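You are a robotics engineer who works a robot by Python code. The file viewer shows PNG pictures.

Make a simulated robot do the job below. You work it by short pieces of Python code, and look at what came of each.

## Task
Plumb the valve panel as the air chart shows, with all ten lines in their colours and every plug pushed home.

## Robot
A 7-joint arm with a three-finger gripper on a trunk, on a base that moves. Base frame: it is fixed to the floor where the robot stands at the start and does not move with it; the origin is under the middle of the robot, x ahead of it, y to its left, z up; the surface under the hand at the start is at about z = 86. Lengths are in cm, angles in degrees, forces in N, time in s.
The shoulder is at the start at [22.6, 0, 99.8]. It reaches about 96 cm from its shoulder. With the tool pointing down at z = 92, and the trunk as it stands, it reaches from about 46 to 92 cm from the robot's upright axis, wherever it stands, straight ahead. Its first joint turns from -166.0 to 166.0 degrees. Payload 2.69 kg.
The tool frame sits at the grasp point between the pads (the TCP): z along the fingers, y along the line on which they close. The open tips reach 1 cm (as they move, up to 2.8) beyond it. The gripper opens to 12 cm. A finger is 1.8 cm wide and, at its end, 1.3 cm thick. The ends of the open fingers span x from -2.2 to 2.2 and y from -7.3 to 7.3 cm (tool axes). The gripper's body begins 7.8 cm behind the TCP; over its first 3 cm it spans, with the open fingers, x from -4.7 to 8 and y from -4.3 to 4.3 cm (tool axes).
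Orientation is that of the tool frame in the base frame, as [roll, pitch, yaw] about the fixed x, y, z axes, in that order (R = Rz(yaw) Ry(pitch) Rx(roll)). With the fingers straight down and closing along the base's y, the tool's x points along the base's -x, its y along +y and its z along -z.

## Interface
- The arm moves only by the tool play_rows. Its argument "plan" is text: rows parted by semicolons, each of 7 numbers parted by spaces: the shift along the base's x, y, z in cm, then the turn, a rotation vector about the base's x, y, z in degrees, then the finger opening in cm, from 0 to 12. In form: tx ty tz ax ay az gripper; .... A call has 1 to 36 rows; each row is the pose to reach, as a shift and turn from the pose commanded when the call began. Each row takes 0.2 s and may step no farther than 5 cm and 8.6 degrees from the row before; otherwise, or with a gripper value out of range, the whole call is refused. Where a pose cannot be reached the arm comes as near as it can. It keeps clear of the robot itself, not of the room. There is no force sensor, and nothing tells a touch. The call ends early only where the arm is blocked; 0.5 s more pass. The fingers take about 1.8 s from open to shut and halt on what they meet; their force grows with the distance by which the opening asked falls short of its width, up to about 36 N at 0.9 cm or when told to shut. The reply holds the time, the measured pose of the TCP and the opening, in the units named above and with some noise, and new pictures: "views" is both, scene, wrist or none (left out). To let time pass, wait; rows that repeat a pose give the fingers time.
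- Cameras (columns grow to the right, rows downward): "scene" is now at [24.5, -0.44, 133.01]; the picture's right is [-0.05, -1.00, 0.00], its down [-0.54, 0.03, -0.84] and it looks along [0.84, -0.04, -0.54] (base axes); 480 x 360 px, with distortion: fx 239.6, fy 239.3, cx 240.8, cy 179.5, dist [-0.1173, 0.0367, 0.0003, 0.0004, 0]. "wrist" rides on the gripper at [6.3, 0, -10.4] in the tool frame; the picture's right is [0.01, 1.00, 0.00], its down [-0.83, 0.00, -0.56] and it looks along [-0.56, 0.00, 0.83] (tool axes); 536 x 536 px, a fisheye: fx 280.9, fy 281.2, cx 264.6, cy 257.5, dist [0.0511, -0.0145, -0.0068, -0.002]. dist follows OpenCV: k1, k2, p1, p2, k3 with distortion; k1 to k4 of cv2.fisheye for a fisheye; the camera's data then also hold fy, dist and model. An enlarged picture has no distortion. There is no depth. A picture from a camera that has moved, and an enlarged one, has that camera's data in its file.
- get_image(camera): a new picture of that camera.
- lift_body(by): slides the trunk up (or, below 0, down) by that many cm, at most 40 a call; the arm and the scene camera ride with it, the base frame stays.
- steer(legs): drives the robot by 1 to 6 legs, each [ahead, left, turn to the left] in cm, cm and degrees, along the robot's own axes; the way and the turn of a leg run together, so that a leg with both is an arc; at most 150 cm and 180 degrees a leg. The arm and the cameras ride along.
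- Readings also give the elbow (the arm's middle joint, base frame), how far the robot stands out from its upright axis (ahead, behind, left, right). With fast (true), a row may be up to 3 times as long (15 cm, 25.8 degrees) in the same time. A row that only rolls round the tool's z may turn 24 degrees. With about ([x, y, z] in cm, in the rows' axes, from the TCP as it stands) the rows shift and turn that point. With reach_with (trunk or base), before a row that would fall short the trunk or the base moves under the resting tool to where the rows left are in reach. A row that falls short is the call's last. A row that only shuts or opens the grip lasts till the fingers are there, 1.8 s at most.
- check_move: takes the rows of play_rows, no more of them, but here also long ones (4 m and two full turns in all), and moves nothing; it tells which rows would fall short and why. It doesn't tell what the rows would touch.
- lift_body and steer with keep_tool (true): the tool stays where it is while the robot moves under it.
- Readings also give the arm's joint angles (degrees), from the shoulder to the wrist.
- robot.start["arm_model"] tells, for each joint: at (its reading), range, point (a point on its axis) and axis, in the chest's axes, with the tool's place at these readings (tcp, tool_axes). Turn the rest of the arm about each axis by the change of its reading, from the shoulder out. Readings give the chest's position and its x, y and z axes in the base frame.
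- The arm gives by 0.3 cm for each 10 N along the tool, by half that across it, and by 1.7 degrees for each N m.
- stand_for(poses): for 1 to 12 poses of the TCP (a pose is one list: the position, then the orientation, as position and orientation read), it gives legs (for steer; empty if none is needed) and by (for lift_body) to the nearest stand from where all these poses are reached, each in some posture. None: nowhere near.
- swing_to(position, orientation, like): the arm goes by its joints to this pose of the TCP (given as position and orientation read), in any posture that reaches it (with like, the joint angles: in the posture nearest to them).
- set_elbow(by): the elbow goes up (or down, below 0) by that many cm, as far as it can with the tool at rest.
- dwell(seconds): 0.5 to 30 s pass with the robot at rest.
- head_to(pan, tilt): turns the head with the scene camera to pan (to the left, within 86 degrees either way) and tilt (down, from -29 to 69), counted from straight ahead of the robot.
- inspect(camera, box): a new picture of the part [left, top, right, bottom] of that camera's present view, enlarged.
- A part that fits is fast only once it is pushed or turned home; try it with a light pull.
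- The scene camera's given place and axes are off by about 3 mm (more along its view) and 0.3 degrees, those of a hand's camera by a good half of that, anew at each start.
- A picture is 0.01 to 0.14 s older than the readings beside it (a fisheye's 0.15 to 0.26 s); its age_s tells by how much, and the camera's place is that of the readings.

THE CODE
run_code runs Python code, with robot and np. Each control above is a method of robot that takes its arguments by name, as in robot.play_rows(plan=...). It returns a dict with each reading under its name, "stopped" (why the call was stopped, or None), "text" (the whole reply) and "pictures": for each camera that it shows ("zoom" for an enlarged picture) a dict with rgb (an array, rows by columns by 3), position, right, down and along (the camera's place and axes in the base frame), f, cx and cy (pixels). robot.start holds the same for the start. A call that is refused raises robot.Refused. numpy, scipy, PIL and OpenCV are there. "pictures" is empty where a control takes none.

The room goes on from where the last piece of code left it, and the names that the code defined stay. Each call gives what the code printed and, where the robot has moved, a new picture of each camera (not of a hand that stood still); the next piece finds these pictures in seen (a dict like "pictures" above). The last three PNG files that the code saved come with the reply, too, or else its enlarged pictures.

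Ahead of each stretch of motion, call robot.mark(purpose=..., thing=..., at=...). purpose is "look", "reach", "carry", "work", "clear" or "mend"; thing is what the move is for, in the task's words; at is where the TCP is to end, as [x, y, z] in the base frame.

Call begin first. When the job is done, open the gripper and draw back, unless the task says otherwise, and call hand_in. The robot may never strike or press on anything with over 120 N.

Request:
begin()

```text
The code runs in /workdir/runs/start0.
time: 0.0
position: [56.12, 5.49, 99.92]
orientation: [180.0, 0.0, -180.0]
finger_gap: 11.99
joint angles: [-76.2, 108.7, 59.7, 121.4, 57.4, 103.9, 125.6]
elbow: [33.67, 31.5, 112.86]
trunk travel left (down, up): [-57.5, 3.8]
robot x, y, heading: [0.09, -0.03, -0.1]
stands out: [61.1, 30.6, 39.0, 30.6]
chest position: [12.6, 0.12, 99.77]
chest axes: [[1.0, 0.0, 0.0], [0.0, 1.0, 0.0], [0.0, 0.0, 1.0]]
head pan, tilt: [-2.8, 32.9]
at 0 s; pictures: scene, wrist
```

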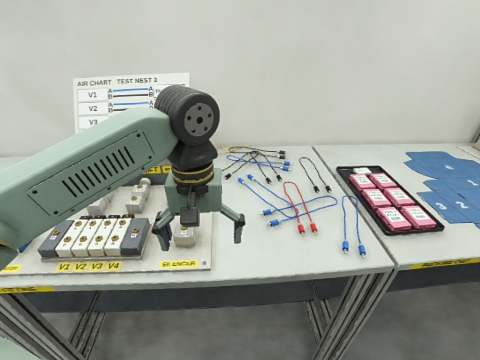

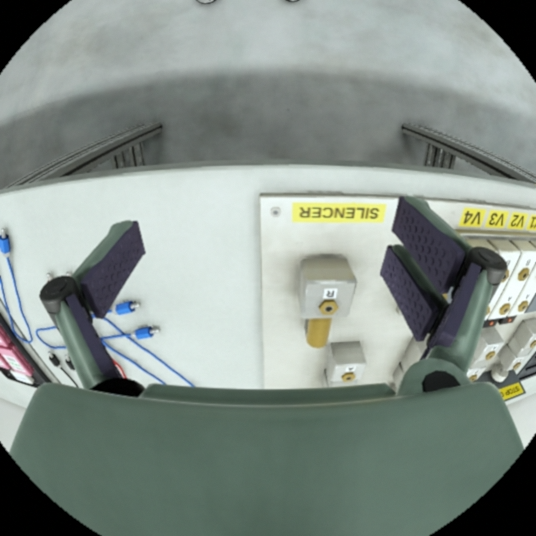

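```python
import numpy as np, cv2
from PIL import Image
print(robot.start.keys())
for k,v in robot.start.items():
    if k!='pictures': print(k, v)
for c,p in robot.start['pictures'].items():
    print(c,{k:(v if k!='rgb' else v.shape) for k,v in p.items()})
r=robot.inspect(camera='scene', box=[60,60,220,180]); Image.fromarray(r['pictures']['zoom']['rgb']).save('a.png')
print(r['text'])
print({k:(v if k!='rgb' else v.shape) for k,v in r['pictures']['zoom'].items()})
r=robot.inspect(camera='scene', box=[210,130,390,265]); Image.fromarray(r['pictures']['zoom']['rgb']).save('b.png')
r=robot.inspect(camera='scene', box=[0,140,220,305]); Image.fromarray(r['pictures']['zoom']['rgb']).save('c.png')
```

```text
dict_keys(['stopped', 'text', 'time', 'position', 'orientation', 'finger_gap', 'joint angles', 'elbow', 'trunk travel left (down, up)', 'robot x, y, heading', 'stands out', 'chest position', 'chest axes', 'head pan, tilt', 'pictures', 'arm_model'])
stopped None
text time: 0.0
position: [56.12, 5.49, 99.92]
orientation: [180.0, 0.0, -180.0]
finger_gap: 11.99
joint angles: [-76.2, 108.7, 59.7, 121.4, 57.4, 103.9, 125.6]
elbow: [33.67, 31.5, 112.86]
trunk travel left (down, up): [-57.5, 3.8]
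robot x, y, heading: [0.09, -0.03, -0.1]
stands out: [61.1, 30.6, 39.0, 30.6]
chest position: [12.6, 0.12, 99.77]
chest axes: [[1.0, 0.0, 0.0], [0.0, 1.0, 0.0], [0.0, 0.0, 1.0]]
head pan, tilt: [-2.8, 32.9]
time 0.0
position [56.12, 5.49, 99.92]
orientation [180.0, 0.0, -180.0]
finger_gap 11.99
joint angles [-76.2, 108.7, 59.7, 121.4, 57.4, 103.9, 125.6]
elbow [33.67, 31.5, 112.86]
trunk travel left (down, up) [-57.5, 3.8]
robot x, y, heading [0.09, -0.03, -0.1]
stands out [61.1, 30.6, 39.0, 30.6]
chest position [12.6, 0.12, 99.77]
chest axes [[1.0, 0.0, 0.0], [0.0, 1.0, 0.0], [0.0, 0.0, 1.0]]
head pan, tilt [-2.8, 32.9]
arm_model {'at': [-76.23, 108.74, 59.74, 121.4, 57.42, 103.86, 125.62], 'range': [[-164.0, 164.0], [-66.0, 124.0], [-147.0, 147.0], [2.0, 147.0], [-164.0, 164.0], [-115.0, 115.0], [-172.0, 172.0]], 'point': [[10.0, 0.0, 10.0], [10.0, 0.0, 0.0], [12.43, 9.93, 3.47], [20.94, 31.83, 13.25], [29.6, 24.85, 17.86], [43.45, 5.54, 23.73], [43.46, 5.53, 16.73]], 'axis': [[0.0, 0.0, -1.0], [0.9713, -0.238, 0.0], [0.2254, 0.9198, 0.3213], [0.5555, 0.1496, -0.8179], [0.5658, -0.7889, 0.24], [0.8126, 0.5828, 0.0001], [0.0003, -0.0002, -1.0]], 'slides': [False, False, False, False, False, False, False], 'tcp': [43.46, 5.53, 0.19], 'tool_axes': [[-1.0, -0.0004, -0.0003], [-0.0004, 1.0, -0.0002], [0.0003, -0.0002, -1.0]]}
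scene {'position': array([ 24.5 ,  -0.44, 133.01]), 'right': array([-0.0495, -0.9988,  0.    ]), 'down': array([-0.5429,  0.0269, -0.8394]), 'along': array([ 0.8383, -0.0415, -0.5436]), 'f': 239.6, 'cx': 240.8, 'cy': 179.5, 'fy': 239.3, 'dist': array([-0.1173,  0.0367,  0.0003,  0.0004,  0.    ]), 'model': 'radial', 'age_s': 0.022, 'rgb': (360, 480, 3)}
wrist {'position': array([ 49.82,   5.48, 110.47]), 'right': array([-0.0042,  1.    , -0.001 ]), 'down': array([0.8304, 0.0041, 0.5572]), 'along': array([ 0.5572,  0.0015, -0.8304]), 'f': 280.9, 'cx': 264.6, 'cy': 257.5, 'fy': 281.2, 'dist': array([ 0.0511, -0.0145, -0.0068, -0.002 ]), 'model': 'fisheye', 'age_s': 0.188, 'rgb': (536, 536, 3)}
2.73 times; it has an f, cx and cy of its own
{'position': array([ 24.5 ,  -0.44, 133.01]), 'right': array([-0.0495, -0.9988,  0.    ]), 'down': array([-0.5429,  0.0269, -0.8394]), 'along': array([ 0.8383, -0.0415, -0.5436]), 'f': 653.9, 'cx': 536.8, 'cy': 356.0, 'age_s': 0.022, 'rgb': (358, 480, 3)}
at 0 s; pictures: a.png, b.png, c.png
```

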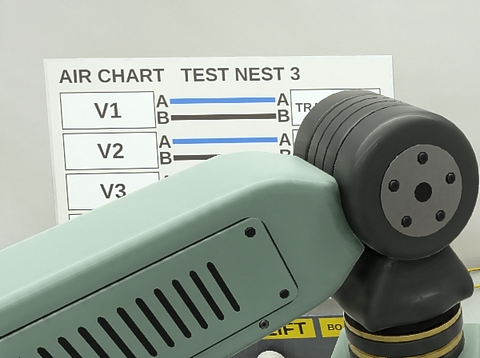

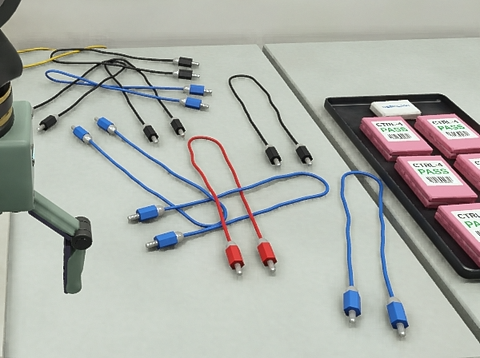

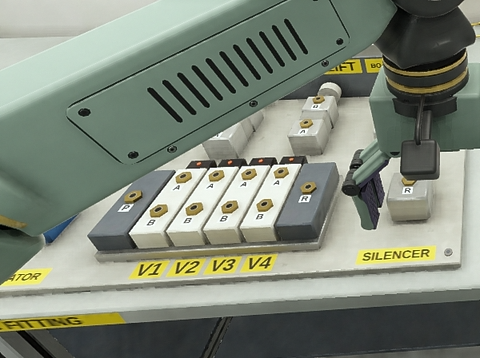

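```python
def zoom(cam, box, name=None, scale=1):
    r=robot.inspect(camera=cam, box=[int(b) for b in box]); p=r['pictures']['zoom']
    if name:
        im=Image.fromarray(p['rgb'])
        if scale!=1: im=im.resize((int(im.width*scale),int(im.height*scale)),Image.LANCZOS)
        im.save(name)
    return p
p=zoom('scene',[210,135,300,200],'a.png',2); print(p['rgb'].shape,p['f'])
p=zoom('scene',[250,195,340,260],'b.png',2)
p=zoom('wrist',[250,190,430,400],'c.png',2); print({k:(v if k!='rgb' else v.shape) for k,v in p.items()})
```

```text
(358, 480, 3) 1266.1
{'position': array([ 49.82,   5.48, 110.47]), 'right': array([-0.0042,  1.    , -0.001 ]), 'down': array([0.8304, 0.0041, 0.5572]), 'along': array([ 0.5572,  0.0015, -0.8304]), 'f': 601.2, 'cx': 68.4, 'cy': 163.6, 'age_s': 0.188, 'rgb': (536, 536, 3)}
at 0 s; pictures: a.png, b.png, c.png
```

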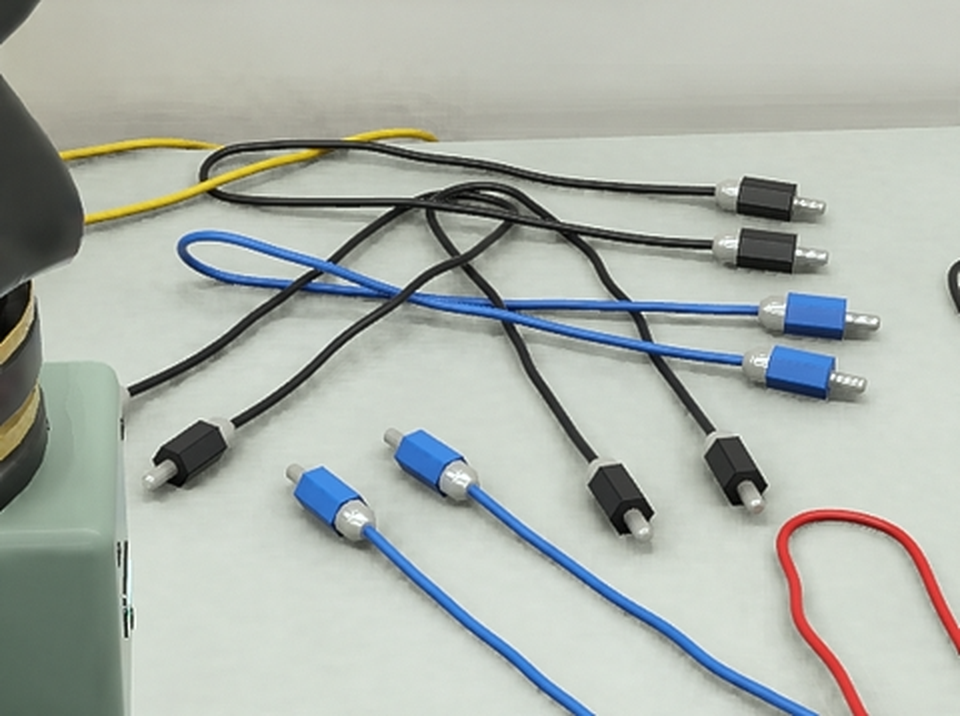

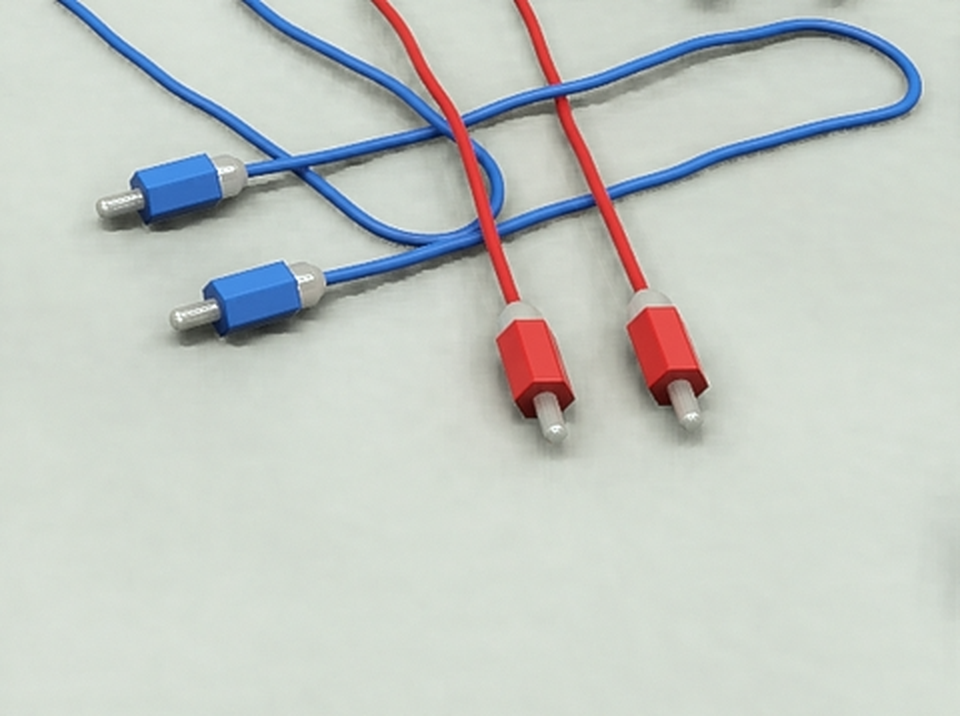

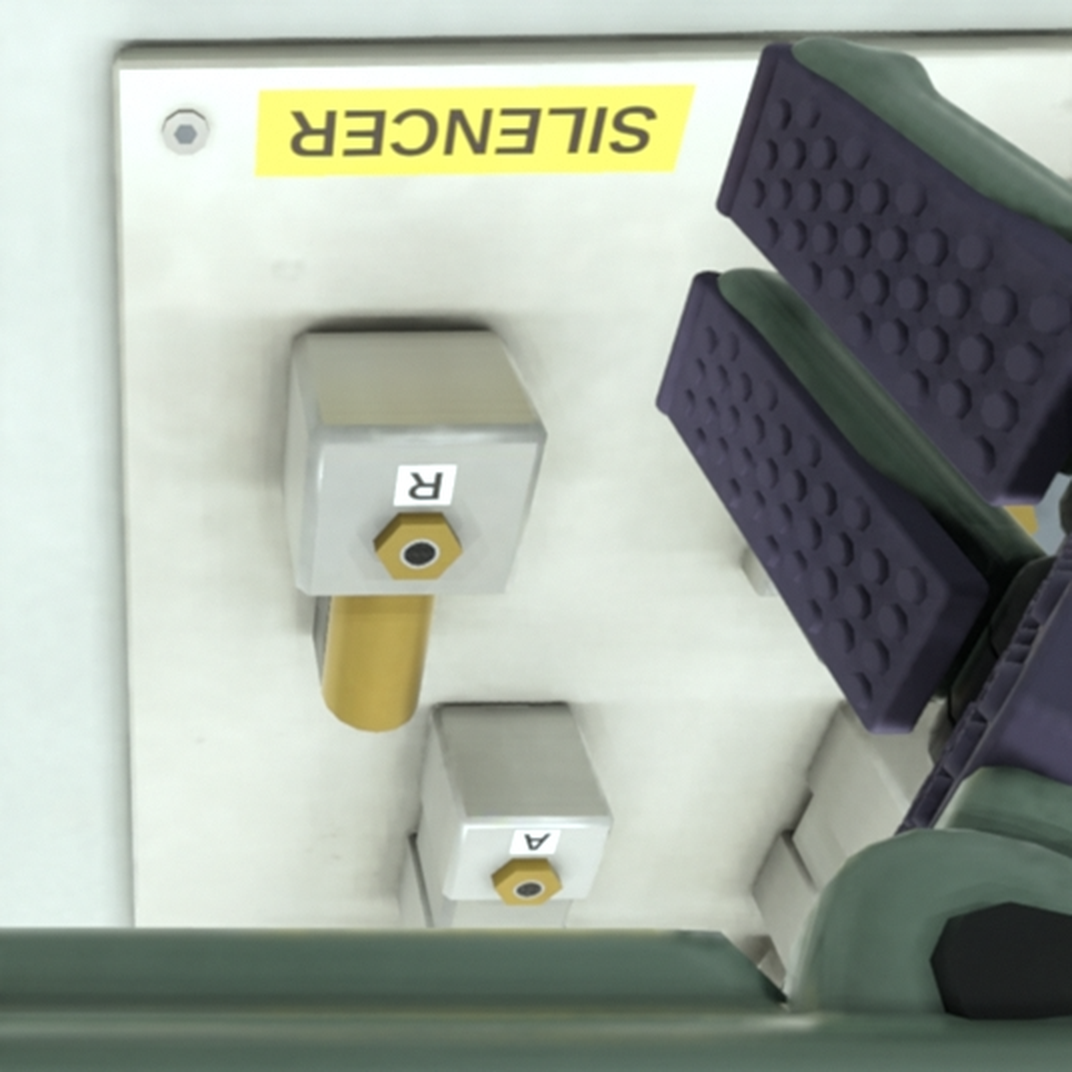

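```python
import time
from scipy.spatial.transform import Rotation as Rot
from scipy.optimize import least_squares
np.set_printoptions(precision=2, suppress=True, linewidth=150)
def camR(p):
    M=np.array([p['right'],p['down'],p['along']],float)
    U,_,Vt=np.linalg.svd(M); return U@Vt
def Kof(p): return np.array([[p['f'],0,p['cx']],[0,p.get('fy',p['f']),p['cy']],[0,0,1.]])
def ray(p,uv):
    uv=np.array(uv,float).reshape(-1,1,2); K=Kof(p); m=p.get('model')
    if m=='fisheye': n=cv2.fisheye.undistortPoints(uv,K,np.array(p['dist'],float))
    elif m=='radial': n=cv2.undistortPointsIter(uv,K,np.array(p['dist'],float),None,None,(3,50,1e-9))
    else: n=(uv-[p['cx'],p['cy']])/p['f']
    n=n.reshape(-1,2); d=np.c_[n,np.ones(len(n))]@camR(p); d/=np.linalg.norm(d,axis=1)[:,None]
    return d if len(d)>1 else d[0]
def proj(p,P):
    P=np.array(P,float).reshape(-1,3); c=(P-p['position'])@camR(p).T; K=Kof(p); m=p.get('model')
    if m=='fisheye':
        r=np.hypot(c[:,0],c[:,1]); th=np.arctan2(r,c[:,2]); k=p['dist']
        td=th*(1+k[0]*th**2+k[1]*th**4+k[2]*th**6+k[3]*th**8); n=c[:,:2]*(td/np.maximum(r,1e-9))[:,None]
        uv=n*[K[0,0],K[1,1]]+K[:2,2]
    elif m=='radial': uv=cv2.projectPoints(c,np.zeros(3),np.zeros(3),K,np.array(p['dist'],float))[0].reshape(-1,2)
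    else: uv=c[:,:2]/c[:,2:]*p['f']+[p['cx'],p['cy']]
    return uv if len(uv)>1 else uv[0]
def onz(p,uv,z):
    d=ray(p,uv); o=np.array(p['position'])
    if d.ndim==1: return o+d*(z-o[2])/d[2]
    return o+d*((z-o[2])/d[:,2])[:,None]
def tri(*obs):
    A=np.zeros((3,3)); b=np.zeros(3); L=[]
    for p,uv in obs:
        d=ray(p,uv); M=np.eye(3)-np.outer(d,d); A+=M; b+=M@p['position']; L.append((M,p['position']))
    X=np.linalg.solve(A,b); return X,[round(float(np.linalg.norm(M@(X-o))),2) for M,o in L]
def U(uv,s): return (np.array(uv,float)+0.5)/s-0.5
W0=p
S0=zoom('scene',[150,215,220,275],'a.png',2)
W1=zoom('wrist',[20,190,200,400],'b.png',2)
print(S0['rgb'].shape)
```

```text
(358, 480, 3)
at 0 s; pictures: a.png, b.png
```

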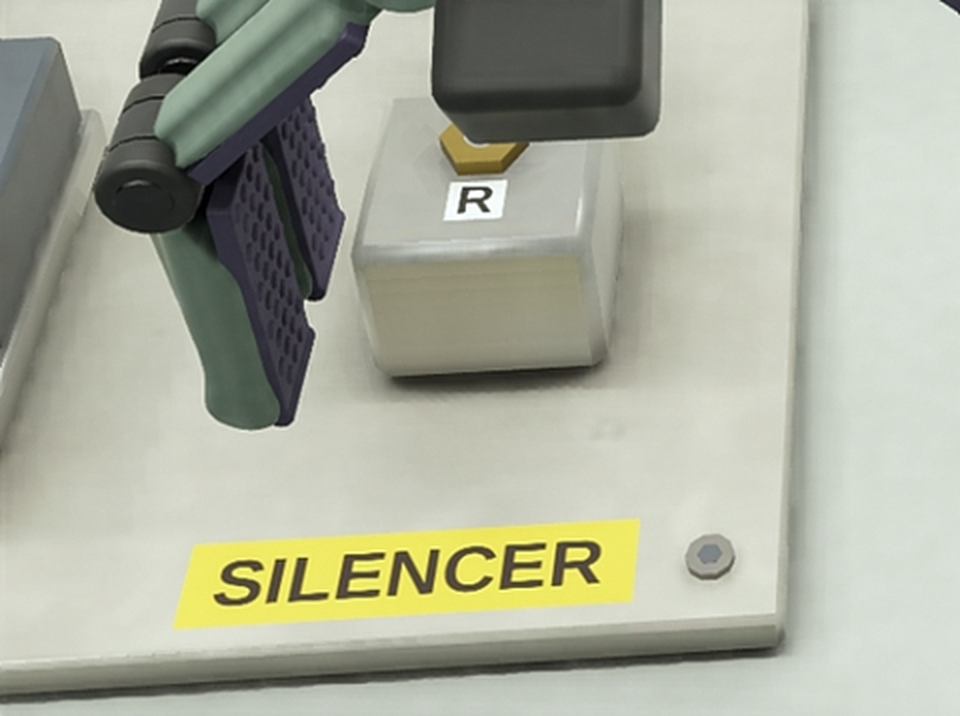

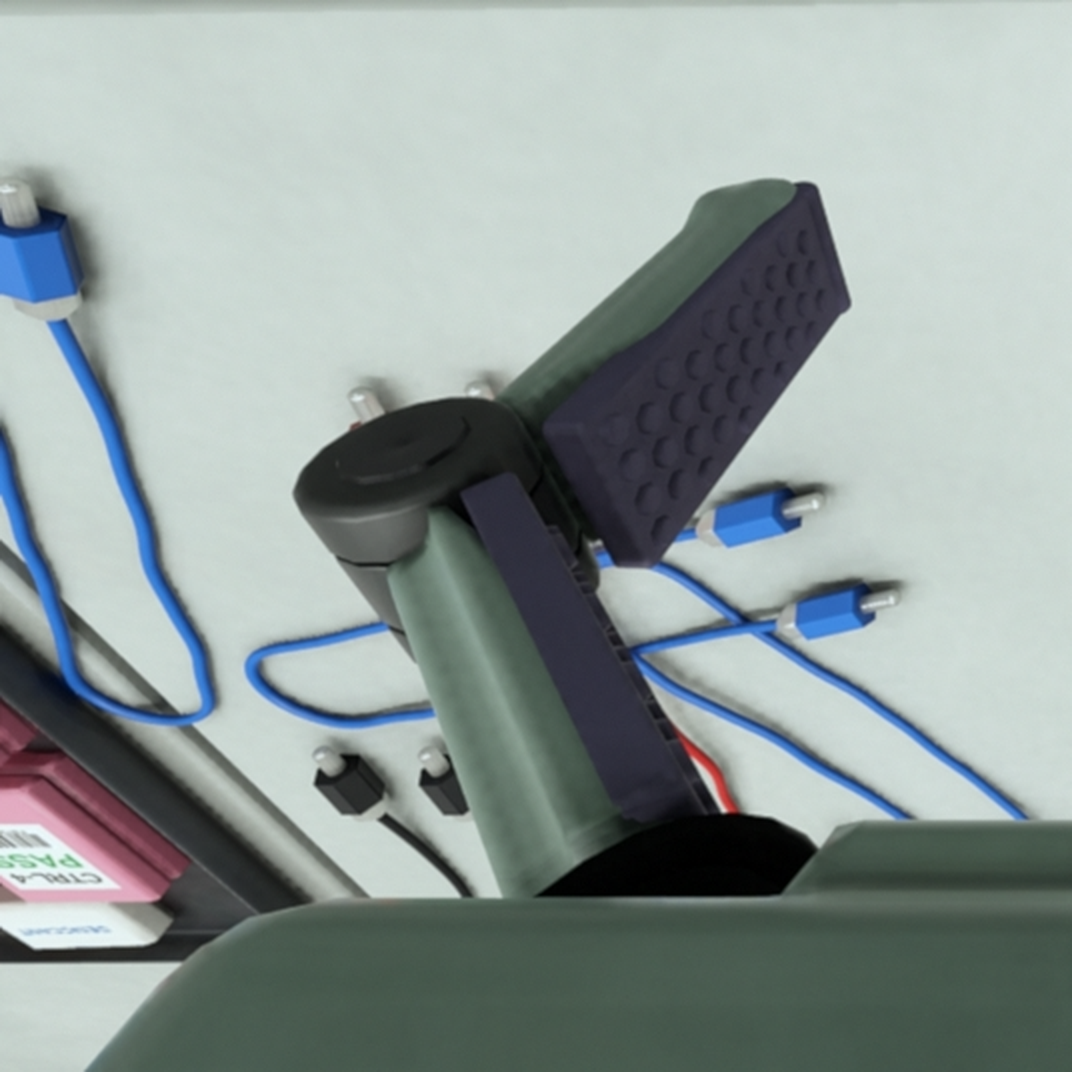

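```python
print('screw',tri((S0,U((709,553),2)),(W0,U((186,132),2))))
print('R lab',tri((S0,U((475,200),2)),(W0,U((425,486),2))))
print('lab c1',tri((S0,U((639,519),2)),(W0,U((256,176),2))))
print('lab c2',tri((S0,U((175,629),2)),(W0,U((694,86),2))))
S1=zoom('scene',[250,195,340,260])
print('tip1',tri((S1,U((100,208),2)),(W1,U((898,597),2))))
print('tip2',tri((S1,U((172,320),2)),(W1,U((823,500),2))))
for z in (85.5,):
  for a in [((100,208),(145,197),(218,180),(247,170)),((172,320),(217,309),(295,287),(325,277)),((555,437),(549,398),(527,330),(513,303))]:
    P=onz(S1,U(a,2),z); print(P, np.linalg.norm(np.diff(P,axis=0),axis=1))
# pad corners
print('padA tip',tri((S0,U((291,424),2)),(W0,U((768,46),2))), tri((S0,U((314,331),2)),(W0,U((719,209),2))))
print('padB tip',tri((S0,U((326,297),2)),(W0,U((697,275),2))), tri((S0,U((345,217),2)),(W0,U((658,405),2))))
am=robot.start['arm_model']
AX=np.array(am['axis']); AX/=np.linalg.norm(AX,axis=1)[:,None]; PT=np.array(am['point']); Q0=np.array(am['at']); QR=np.array(am['range'])
T0=np.eye(4); T0[:3,:3]=np.array(am['tool_axes']).T; T0[:3,3]=am['tcp']
def fk(q,full=False):
    T=np.eye(4); pts=[]; axs=[]
    for i in range(7):
        pts.append(T[:3,:3]@PT[i]+T[:3,3]); axs.append(T[:3,:3]@AX[i])
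        R=cv2.Rodrigues(AX[i]*np.radians(q[i]-Q0[i]))[0]; A=np.eye(4); A[:3,:3]=R; A[:3,3]=PT[i]-R@PT[i]; T=T@A
    return (T@T0,np.array(pts),np.array(axs)) if full else T@T0
print(fk(np.zeros(7),True))
```

```text
screw (array([60.95,  6.5 , 86.23]), [0.07, 0.07])
R lab (array([68.4 , 12.08, 89.19]), [0.18, 0.18])
lab c1 (array([62.23,  8.12, 85.78]), [0.09, 0.09])
lab c2 (array([59.56, 17.01, 86.58]), [0.2, 0.2])
tip1 (array([77.63, -8.6 , 86.41]), [0.13, 0.13])
tip2 (array([ 72.96, -10.02,  86.43]), [0.1, 0.1])
[[ 78.47  -8.75  85.5 ]
 [ 78.88 -10.12  85.5 ]
 [ 79.52 -12.36  85.5 ]
 [ 79.93 -13.28  85.5 ]] [1.43 2.33 1.01]
[[ 73.78 -10.19  85.5 ]
 [ 74.15 -11.48  85.5 ]
 [ 74.91 -13.79  85.5 ]
 [ 75.27 -14.7   85.5 ]] [1.35 2.43 0.98]
[[ 69.   -19.5   85.5 ]
 [ 70.38 -19.71  85.5 ]
 [ 72.91 -19.8   85.5 ]
 [ 73.98 -19.68  85.5 ]] [1.39 2.54 1.07]
padA tip (array([54.04, 11.55, 98.89]), [0.23, 0.23]) (array([55.73, 11.46, 99.14]), [0.21, 0.21])
padB tip (array([56.53, 11.45, 99.09]), [0.24, 0.24]) (array([58.12, 11.37, 99.32]), [0.23, 0.23])
(array([[ -1.  ,  -0.  ,   0.  ,   9.99],
       [ -0.  ,   1.  ,   0.  ,   0.  ],
       [ -0.  ,   0.  ,  -1.  , -95.53],
       [  0.  ,   0.  ,   0.  ,   1.  ]]), array([[ 10.  ,   0.  ,  10.  ],
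       [ 10.  ,   0.  ,   0.  ],
       [ 10.  ,   0.  , -10.8 ],
       [ 13.53,  -0.  , -36.  ],
       [ 10.01,   0.  , -47.51],
       [ 10.01,   0.  , -71.99],
       [ 10.  ,   0.  , -78.99]]), array([[ 0.,  0., -1.],
       [ 0., -1.,  0.],
       [ 0., -0., -1.],
       [ 0., -1., -0.],
       [-0.,  0., -1.],
       [ 0., -1., -0.],
       [ 0.,  0., -1.]]))
at 0 s; pictures: 010_zoom.png
```

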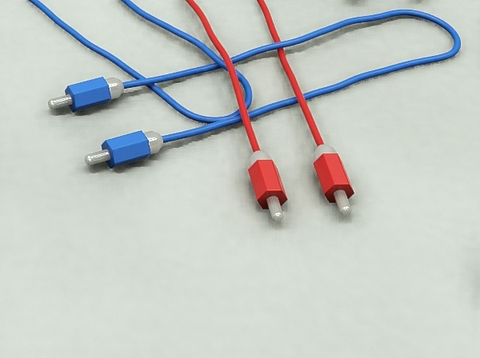

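```python
from scipy.spatial.transform import Slerp
def Rof(o): return Rot.from_euler('xyz',o,degrees=True).as_matrix()
def Eof(R): return Rot.from_matrix(R).as_euler('xyz',degrees=True)
def RV(v): return Rot.from_rotvec(np.array(v,float),degrees=True).as_matrix()
def ang(A,B): return np.degrees(Rot.from_matrix(A@B.T).magnitude())
class St: pass
S=St(); S.r=robot.start; S.p=np.array(robot.start['position']); S.R=Rof(robot.start['orientation']); S.g=12.0
def show(r):
    print('t',r['time'],'pos',r['position'],'ori',r['orientation'],'gap',r['finger_gap'],'\n q',r['joint angles'],'elb',r['elbow'],'base',r['robot x, y, heading'],'chest',r['chest position'],'stop',r['stopped'])
def mkpath(wps,vmax=4.5,wmax=8.0,p0=None,R0=None,g0=None,ease=True,smooth=0.0):
    """wps: list of (p,R,g); gives rows of absolute poses"""
    P=[S.p if p0 is None else p0]; Rs=[S.R if R0 is None else R0]; G=[S.g if g0 is None else g0]
    for p,R,g in wps:
        P.append(P[-1] if p is None else np.array(p,float)); Rs.append(Rs[-1] if R is None else R); G.append(G[-1] if g is None else g)
    c=[max(np.linalg.norm(P[i+1]-P[i])/vmax,ang(Rs[i+1],Rs[i])/wmax,1e-3) for i in range(len(P)-1)]
    s=np.r_[0,np.cumsum(c)]; L=s[-1]
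    if ease and L>2:
        n=int(np.ceil(L+1.2)); w=np.ones(n); w[0]=w[-1]=0.4
    else:
        n=max(1,int(np.ceil(L))); w=np.ones(n)
    t=np.minimum(np.cumsum(w)/w.sum()*L,L)
    sl=Slerp(s,Rot.from_matrix(Rs)); P=np.array(P)
    f=lambda u:np.array([np.interp(u,s,P[:,k]) for k in range(3)])
    out=[]
    for u in t:
        h=min(smooth,u,L-u)
        p=np.mean([f(u+e) for e in np.linspace(-h,h,7)],axis=0)
        out.append((p,sl(u).as_matrix(),float(np.interp(u,s,G))))
    return out
def rowtext(rows,p0=None,R0=None):
    p0=S.p if p0 is None else p0; R0=S.R if R0 is None else R0
    return '; '.join(' '.join('%.3f'%v for v in [*(p-p0),*Rot.from_matrix(R@R0.T).as_rotvec(degrees=True),g]) for p,R,g in rows)
def play(rows,views='none',quiet=False,**kw):
    for i in range(0,len(rows),36):
        ch=rows[i:i+36]
        r=robot.play_rows(plan=rowtext(ch),views=views if i+36>=len(rows) else 'none',**kw); S.r=r
        S.p,S.R,S.g=ch[-1][0].copy(),ch[-1][1].copy(),ch[-1][2]
        e=np.array(r['position'])-S.p; ea=ang(Rof(r['orientation']),S.R)
        if r['stopped'] or np.linalg.norm(e)>0.8 or ea>3:
            print('!!',r['text']); S.bad=True; return r
    S.bad=False
    if not quiet: show(r); print(' err',e,round(ea,2))
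    return r
def go(*wps,vmax=4.5,wmax=8.0,smooth=0.0,views='none',quiet=False,**kw):
    return play(mkpath(wps,vmax,wmax,smooth=smooth),views,quiet,**kw)
def check(*wps):
    r=robot.check_move(plan=rowtext(mkpath(wps,9,16)[:36])); print(r['text']); return r
Rdown=S.R.copy()
wps=[((64,-10,100),RV([0,0,90])@Rdown,7),((76,-25,98),RV([0,0,179])@Rdown,2.6)]
check(*wps)
robot.mark(purpose='reach',thing='black line',at=[76,-25,98])
r=go(*wps,smooth=2)
```

```text
every row is in reach
t 5.7 pos [75.93, -25.08, 98.14] ori [179.9, -0.1, -0.7] gap 2.56 
 q [-13.1, 116.5, 91.8, 70.8, 64.3, 96.9, -58.1] elb [55.1, 3.73, 115.78] base [0.09, -0.03, -0.1] chest [12.52, 0.08, 99.77] stop None
 err [-0.07 -0.08  0.14] 0.33
at 6 s; pictures: scene, wrist
```

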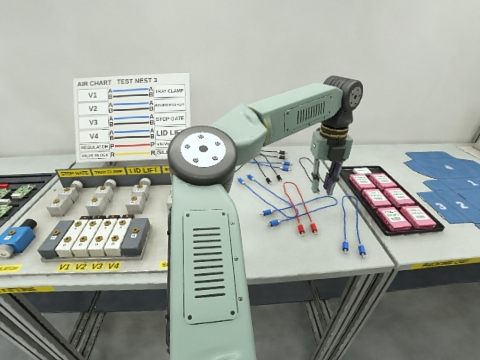

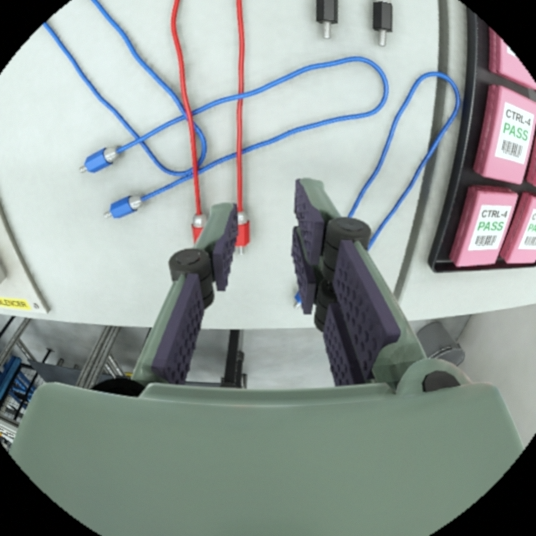

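```python
Z1=zoom('scene',[65,68,200,168],'a.png',2)
Z2=zoom('scene',[45,160,175,225],'b.png',2)
Z3=zoom('scene',[30,200,160,280],'c.png',2)
```

```text
at 6 s; pictures: a.png, b.png, c.png
```

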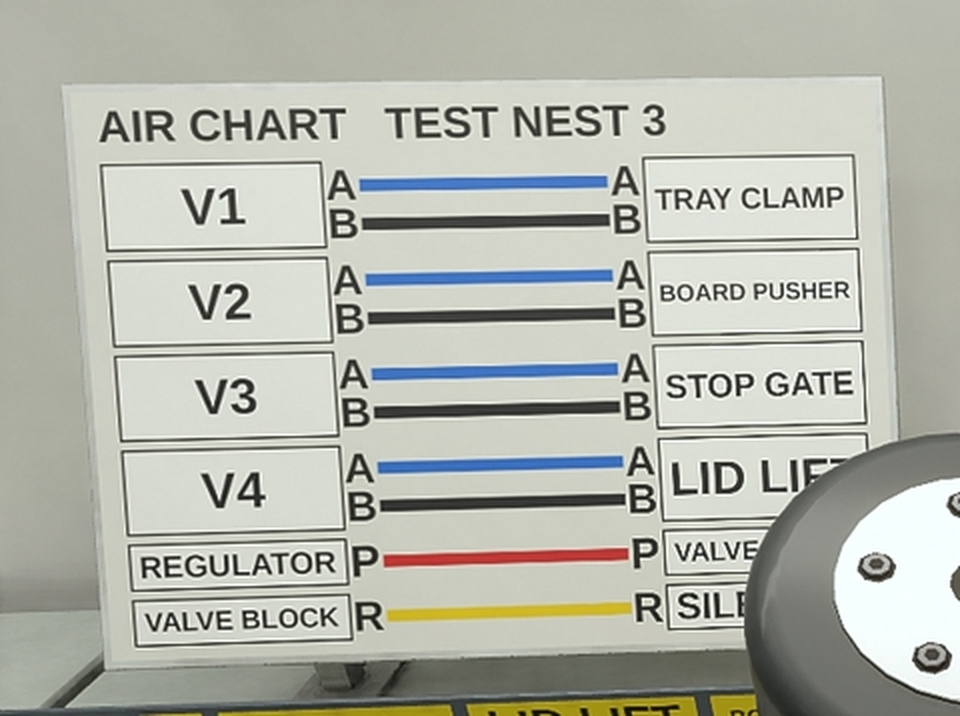

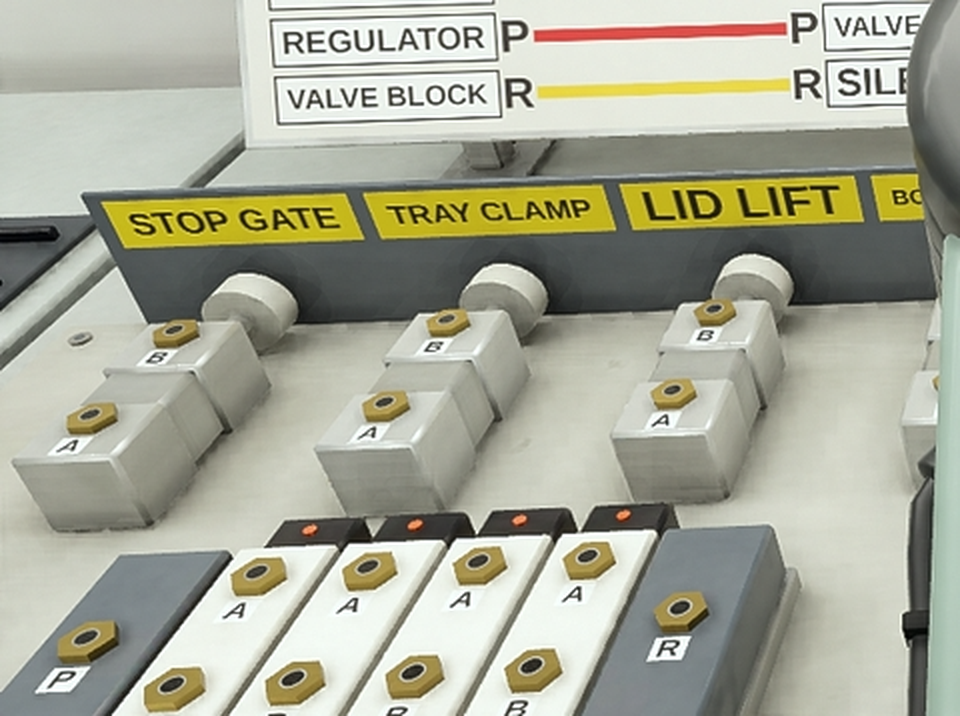

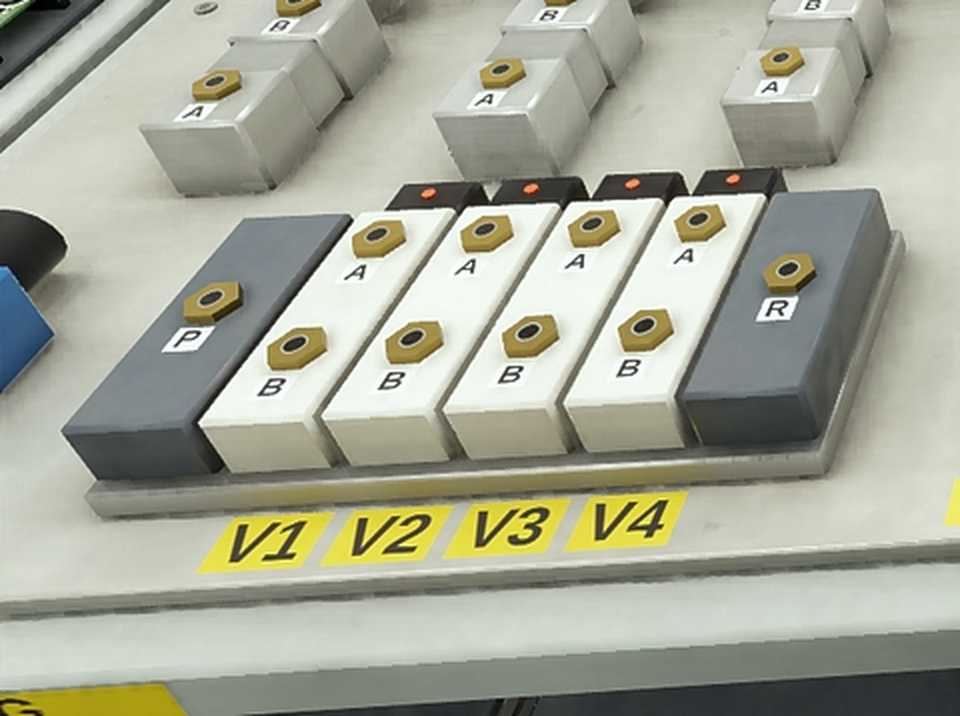

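```python
Z4=zoom('scene',[295,125,375,205],'a.png',2)
Z5=zoom('wrist',[170,150,390,370],'b.png',2)
Z6=zoom('scene',[0,200,90,280],'c.png',1.5)
```

```text
at 6 s; pictures: a.png, b.png, c.png
```

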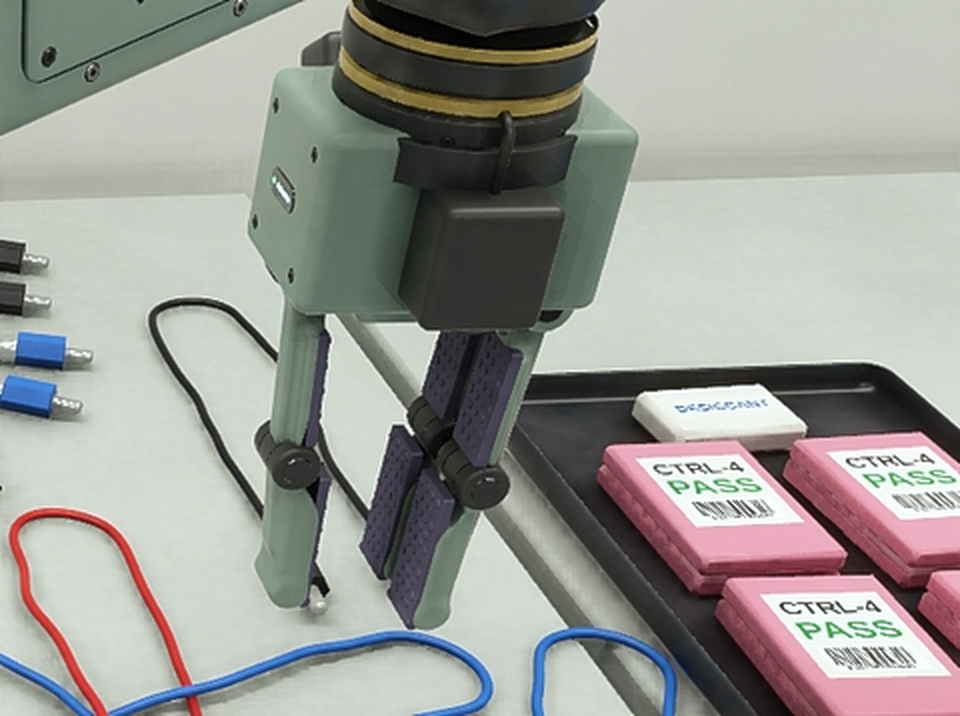

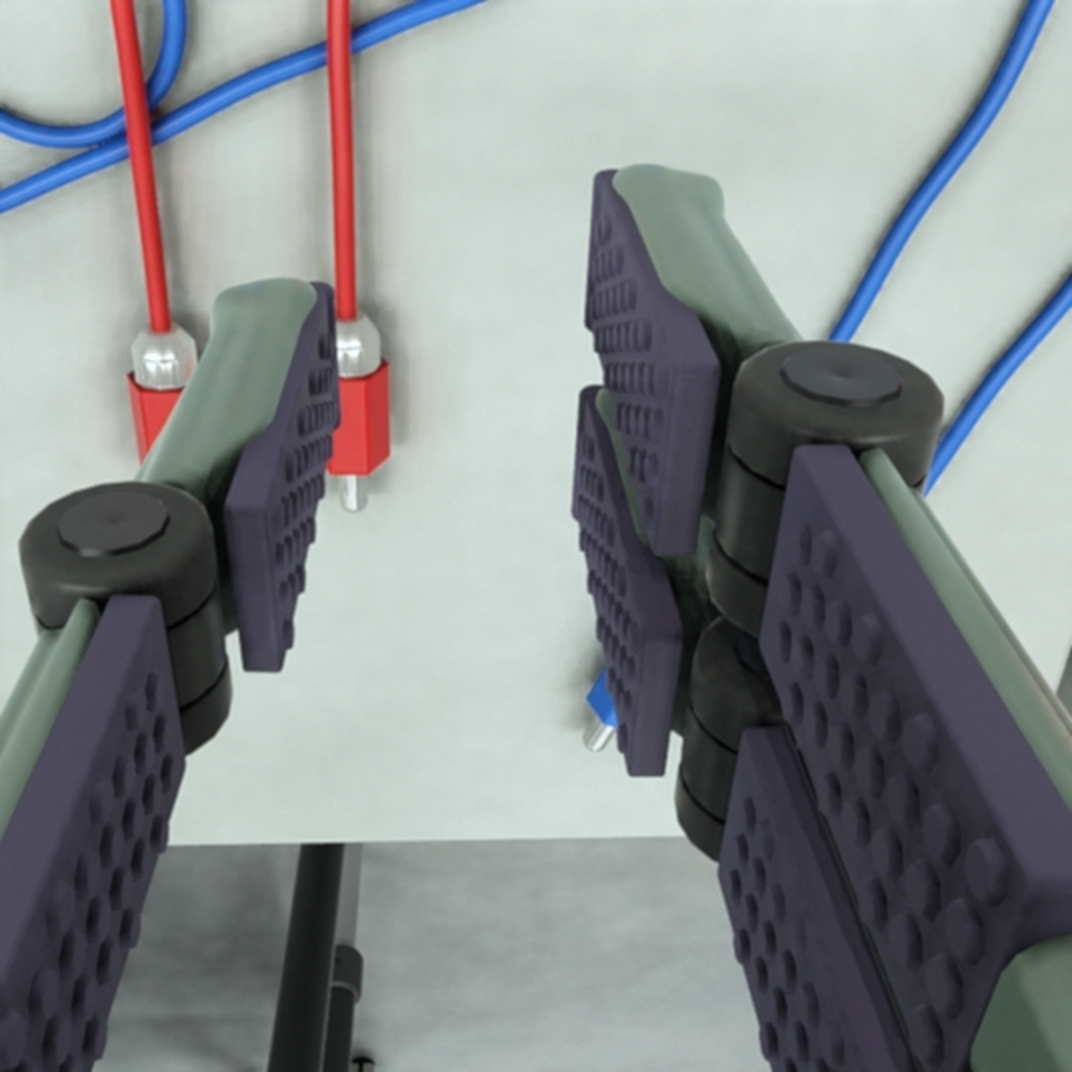

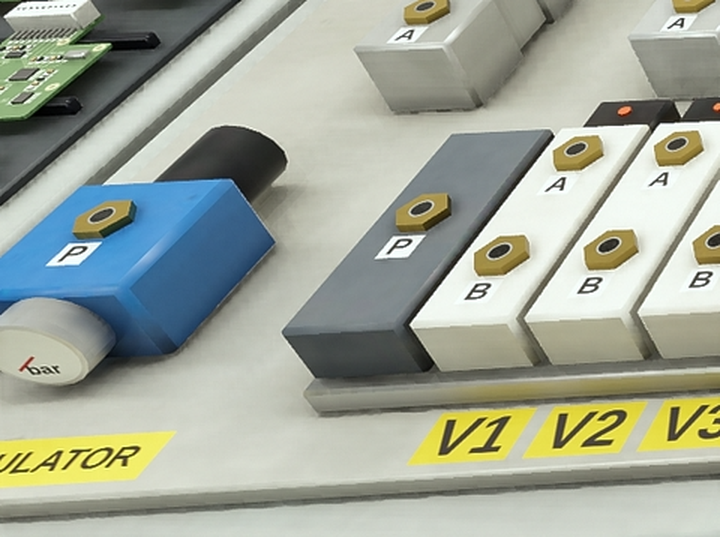

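```python
Rm=Rof(S.r['orientation']); pm=np.array(S.r['position'])
tool=lambda X:Rm.T@(X-pm)
print('red tip',tri((S1,U((690,424),2)),(Z5,U((354,507),2))))
print('red cable',tri((S1,U((641,293),2)),(Z5,U((346,319),2))), tri((S1,U((514,305),2)),(Z5,U((162,327),2))))
for nm,a,b in [('F(-x) tip -x',(411,627),(574,517)),('F(-x) tip +x',(387,597),(583,391)),('F(+x) tip -x',(381,578),(586,324)),('F(+x) tip +x',(360,548),(596,175))]:
    X,e=tri((Z4,U(a,2)),(Z5,U(b,2))); print(nm,tool(X),e)
# in-plane guesses from the wrist only
def onplane(p,uv,n,P0):
    d=ray(p,uv); o=np.array(p['position']); return o+d*((P0-o)@n)/(d@n)
for nm,b,xx in [('f',(596,175),2.2),('f',(586,324),0.4),('f',(583,391),-0.4),('f',(574,517),-2.2),('t',(332,286),0.9),('t',(339,424),-0.9),('fback',(722,205),1.9),('tback',(213,310),0.7),('fpadtop',(675,370),2.2),('fpadtop',(654,553),0.4),('knuckle',(842,372),2.3)]:
    print(nm,tool(onplane(Z5,U(b,2),Rm[:,0],pm+Rm[:,0]*xx)))
P=onz(Z5,U([(327,474),(368,474),(388,456),(388,360),(369,378),(330,378),(340,490),(367,490),(354,511),(337,290),(355,290),(346,319),(381,355),(133,355),(196,355)],2),86.3); print(P)
ports_px={'SG_A':(Z2,(91,415)),'SG_B':(Z2,(174,330)),'TC_A':(Z2,(385,403)),'TC_B':(Z2,(447,320)),'LL_A':(Z2,(673,390)),'LL_B':(Z2,(714,310)),
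'P':(Z3,(212,299)),'V1A':(Z3,(378,236)),'V2A':(Z3,(485,231)),'V3A':(Z3,(593,226)),'V4A':(Z3,(699,220)),'V1B':(Z3,(295,345)),'V2B':(Z3,(413,339)),'V3B':(Z3,(529,333)),'V4B':(Z3,(644,327)),'R':(Z3,(789,270))}
for k,(p,uv) in ports_px.items(): print(k,onz(p,U(uv,2),90))
print('reg',onz(Z6,U((104,215),1.5),91))
def height(p,top,bot,zb):
    B=onz(p,bot,zb); d=ray(p,top); o=p['position']; t=(B[:2]-o[:2])@d[:2]/(d[:2]@d[:2]); return B,o+t*d
print(height(Z2,U((13,461),2),U((52,529),2),86.3)); print(height(Z2,U((611,434),2),U((633,501),2),86.3));print(height(S0,U((355,252),2),U((385,377),2),86.3))
print(height(Z3,U((85,494),2),U((100,517),2),86.3)); print(height(Z3,U((62,430),2),U((95,479),2),87.2));print(height(Z6,U((117,288),1.5),U((166,354),1.5),86.3))
print(height(Z2,U((82,192),2),U((148,322),2),86.3))
```

```text
red tip (array([ 68.17, -22.69,  86.65]), [0.11, 0.11])
red cable (array([ 72.64, -22.77,  86.95]), [0.14, 0.14]) (array([ 72.44, -19.25,  86.85]), [0.11, 0.11])
F(-x) tip -x [-2.21  1.32  2.71] [0.1, 0.1]
F(-x) tip +x [-0.45  1.28  2.86] [0.16, 0.16]
F(+x) tip -x [0.44 1.31 2.77] [0.1, 0.1]
F(+x) tip +x [2.18 1.27 2.83] [0.14, 0.14]
f [2.2  1.38 2.62]
f [0.4  1.4  2.78]
f [-0.4   1.41  2.64]
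f [-2.2   1.4   2.64]
t [ 0.9  -1.51  2.68]
t [-0.9  -1.52  2.71]
fback [1.9  2.75 2.56]
tback [ 0.7  -2.84  2.46]
fpadtop [ 2.2   1.54 -1.94]
fpadtop [ 0.4   1.57 -1.81]
knuckle [ 2.3   2.74 -2.16]
[[ 68.74 -22.23  86.3 ]
 [ 68.73 -23.09  86.3 ]
 [ 69.17 -23.53  86.3 ]
 [ 71.39 -23.62  86.3 ]
 [ 71.   -23.22  86.3 ]
 [ 71.   -22.43  86.3 ]
 [ 68.33 -22.48  86.3 ]
 [ 68.33 -23.05  86.3 ]
 [ 67.79 -22.75  86.3 ]
 [ 72.9  -22.69  86.3 ]
 [ 72.89 -23.04  86.3 ]
 [ 72.29 -22.83  86.3 ]
 [ 71.51 -23.48  86.3 ]
 [ 71.55 -18.55  86.3 ]
 [ 71.54 -19.8   86.3 ]]
SG_A [81.82 53.81 90.  ]
SG_B [88.25 54.03 90.  ]
TC_A [82.06 41.44 90.  ]
TC_B [88.45 41.61 90.  ]
LL_A [82.39 29.11 90.  ]
LL_B [88.68 29.25 90.  ]
P [68.24 45.53 90.  ]
V1A [71.39 41.14 90.  ]
V2A [71.47 37.06 90.  ]
V3A [71.54 32.91 90.  ]
V4A [71.68 28.83 90.  ]
V1B [65.75 41.05 90.  ]
V2B [65.84 36.91 90.  ]
V3B [65.92 32.81 90.  ]
V4B [66.01 28.71 90.  ]
R [68.7  24.33 90.  ]
reg [67.51 56.72 91.  ]
(array([78.67, 55.09, 86.3 ]), array([78.73, 55.04, 90.04]))
(array([79.27, 30.72, 86.3 ]), array([79.29, 30.68, 90.06]))
(array([65.89, 13.89, 86.3 ]), array([65.88, 13.94, 90.19]))
(array([61.47, 46.74, 86.3 ]), array([61.52, 46.71, 87.5 ]))
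(array([62.4 , 47.11, 87.2 ]), array([62.46, 47.06, 89.73]))
(array([64.53, 54.58, 86.3 ]), array([64.63, 54.51, 89.99]))
(array([94.52, 60.47, 86.3 ]), array([94.57, 60.42, 93.99]))
at 6 s; pictures: none, as the robot has not moved
```

```python
Z7=zoom('scene',[290,65,390,200],'a.png',2.5)
Z8=zoom('scene',[270,145,400,265],'b.png',2)
for nm,b,ax,v in [('body near-left-bottom',(297,313),1,-4.3),('body far-left-bottom',(249,243),1,-4.3),('body far-left-top',(276,72),1,-4.3),('body near-left-top',(325,133),1,-4.3),('box bl',(421,328),0,-4.7),('box br',(537,328),0,-4.7),('box tl',(449,203),0,-4.7),('box tr',(564,206),0,-4.7),('wire',(505,150),1,0)]:
    print(nm,tool(onplane(Z4,U(b,2),Rm[:,ax],pm+Rm[:,ax]*v)))
d=np.linalg.norm(pm+[0,0,15]-Z4['position']); print('flange dia',(600-343)/2/Z4['f']*((pm+[0,0,15]-Z4['position'])@Z4['along']), Z4['f'])
```

```text
body near-left-bottom [-2.51 -4.3  -8.37]
body far-left-bottom [ 2.06 -4.3  -8.24]
body far-left-top [  2.29  -4.3  -13.41]
body near-left-top [ -2.06  -4.3  -13.45]
box bl [-4.7  -1.79 -9.04]
box br [-4.7   1.32 -8.97]
box tl [ -4.7   -1.82 -12.64]
box tr [ -4.7    1.18 -12.49]
wire [ -3.28   0.   -13.43]
flange dia 6.85389798855036 1030.6
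at 6 s; pictures: a.png, b.png
```

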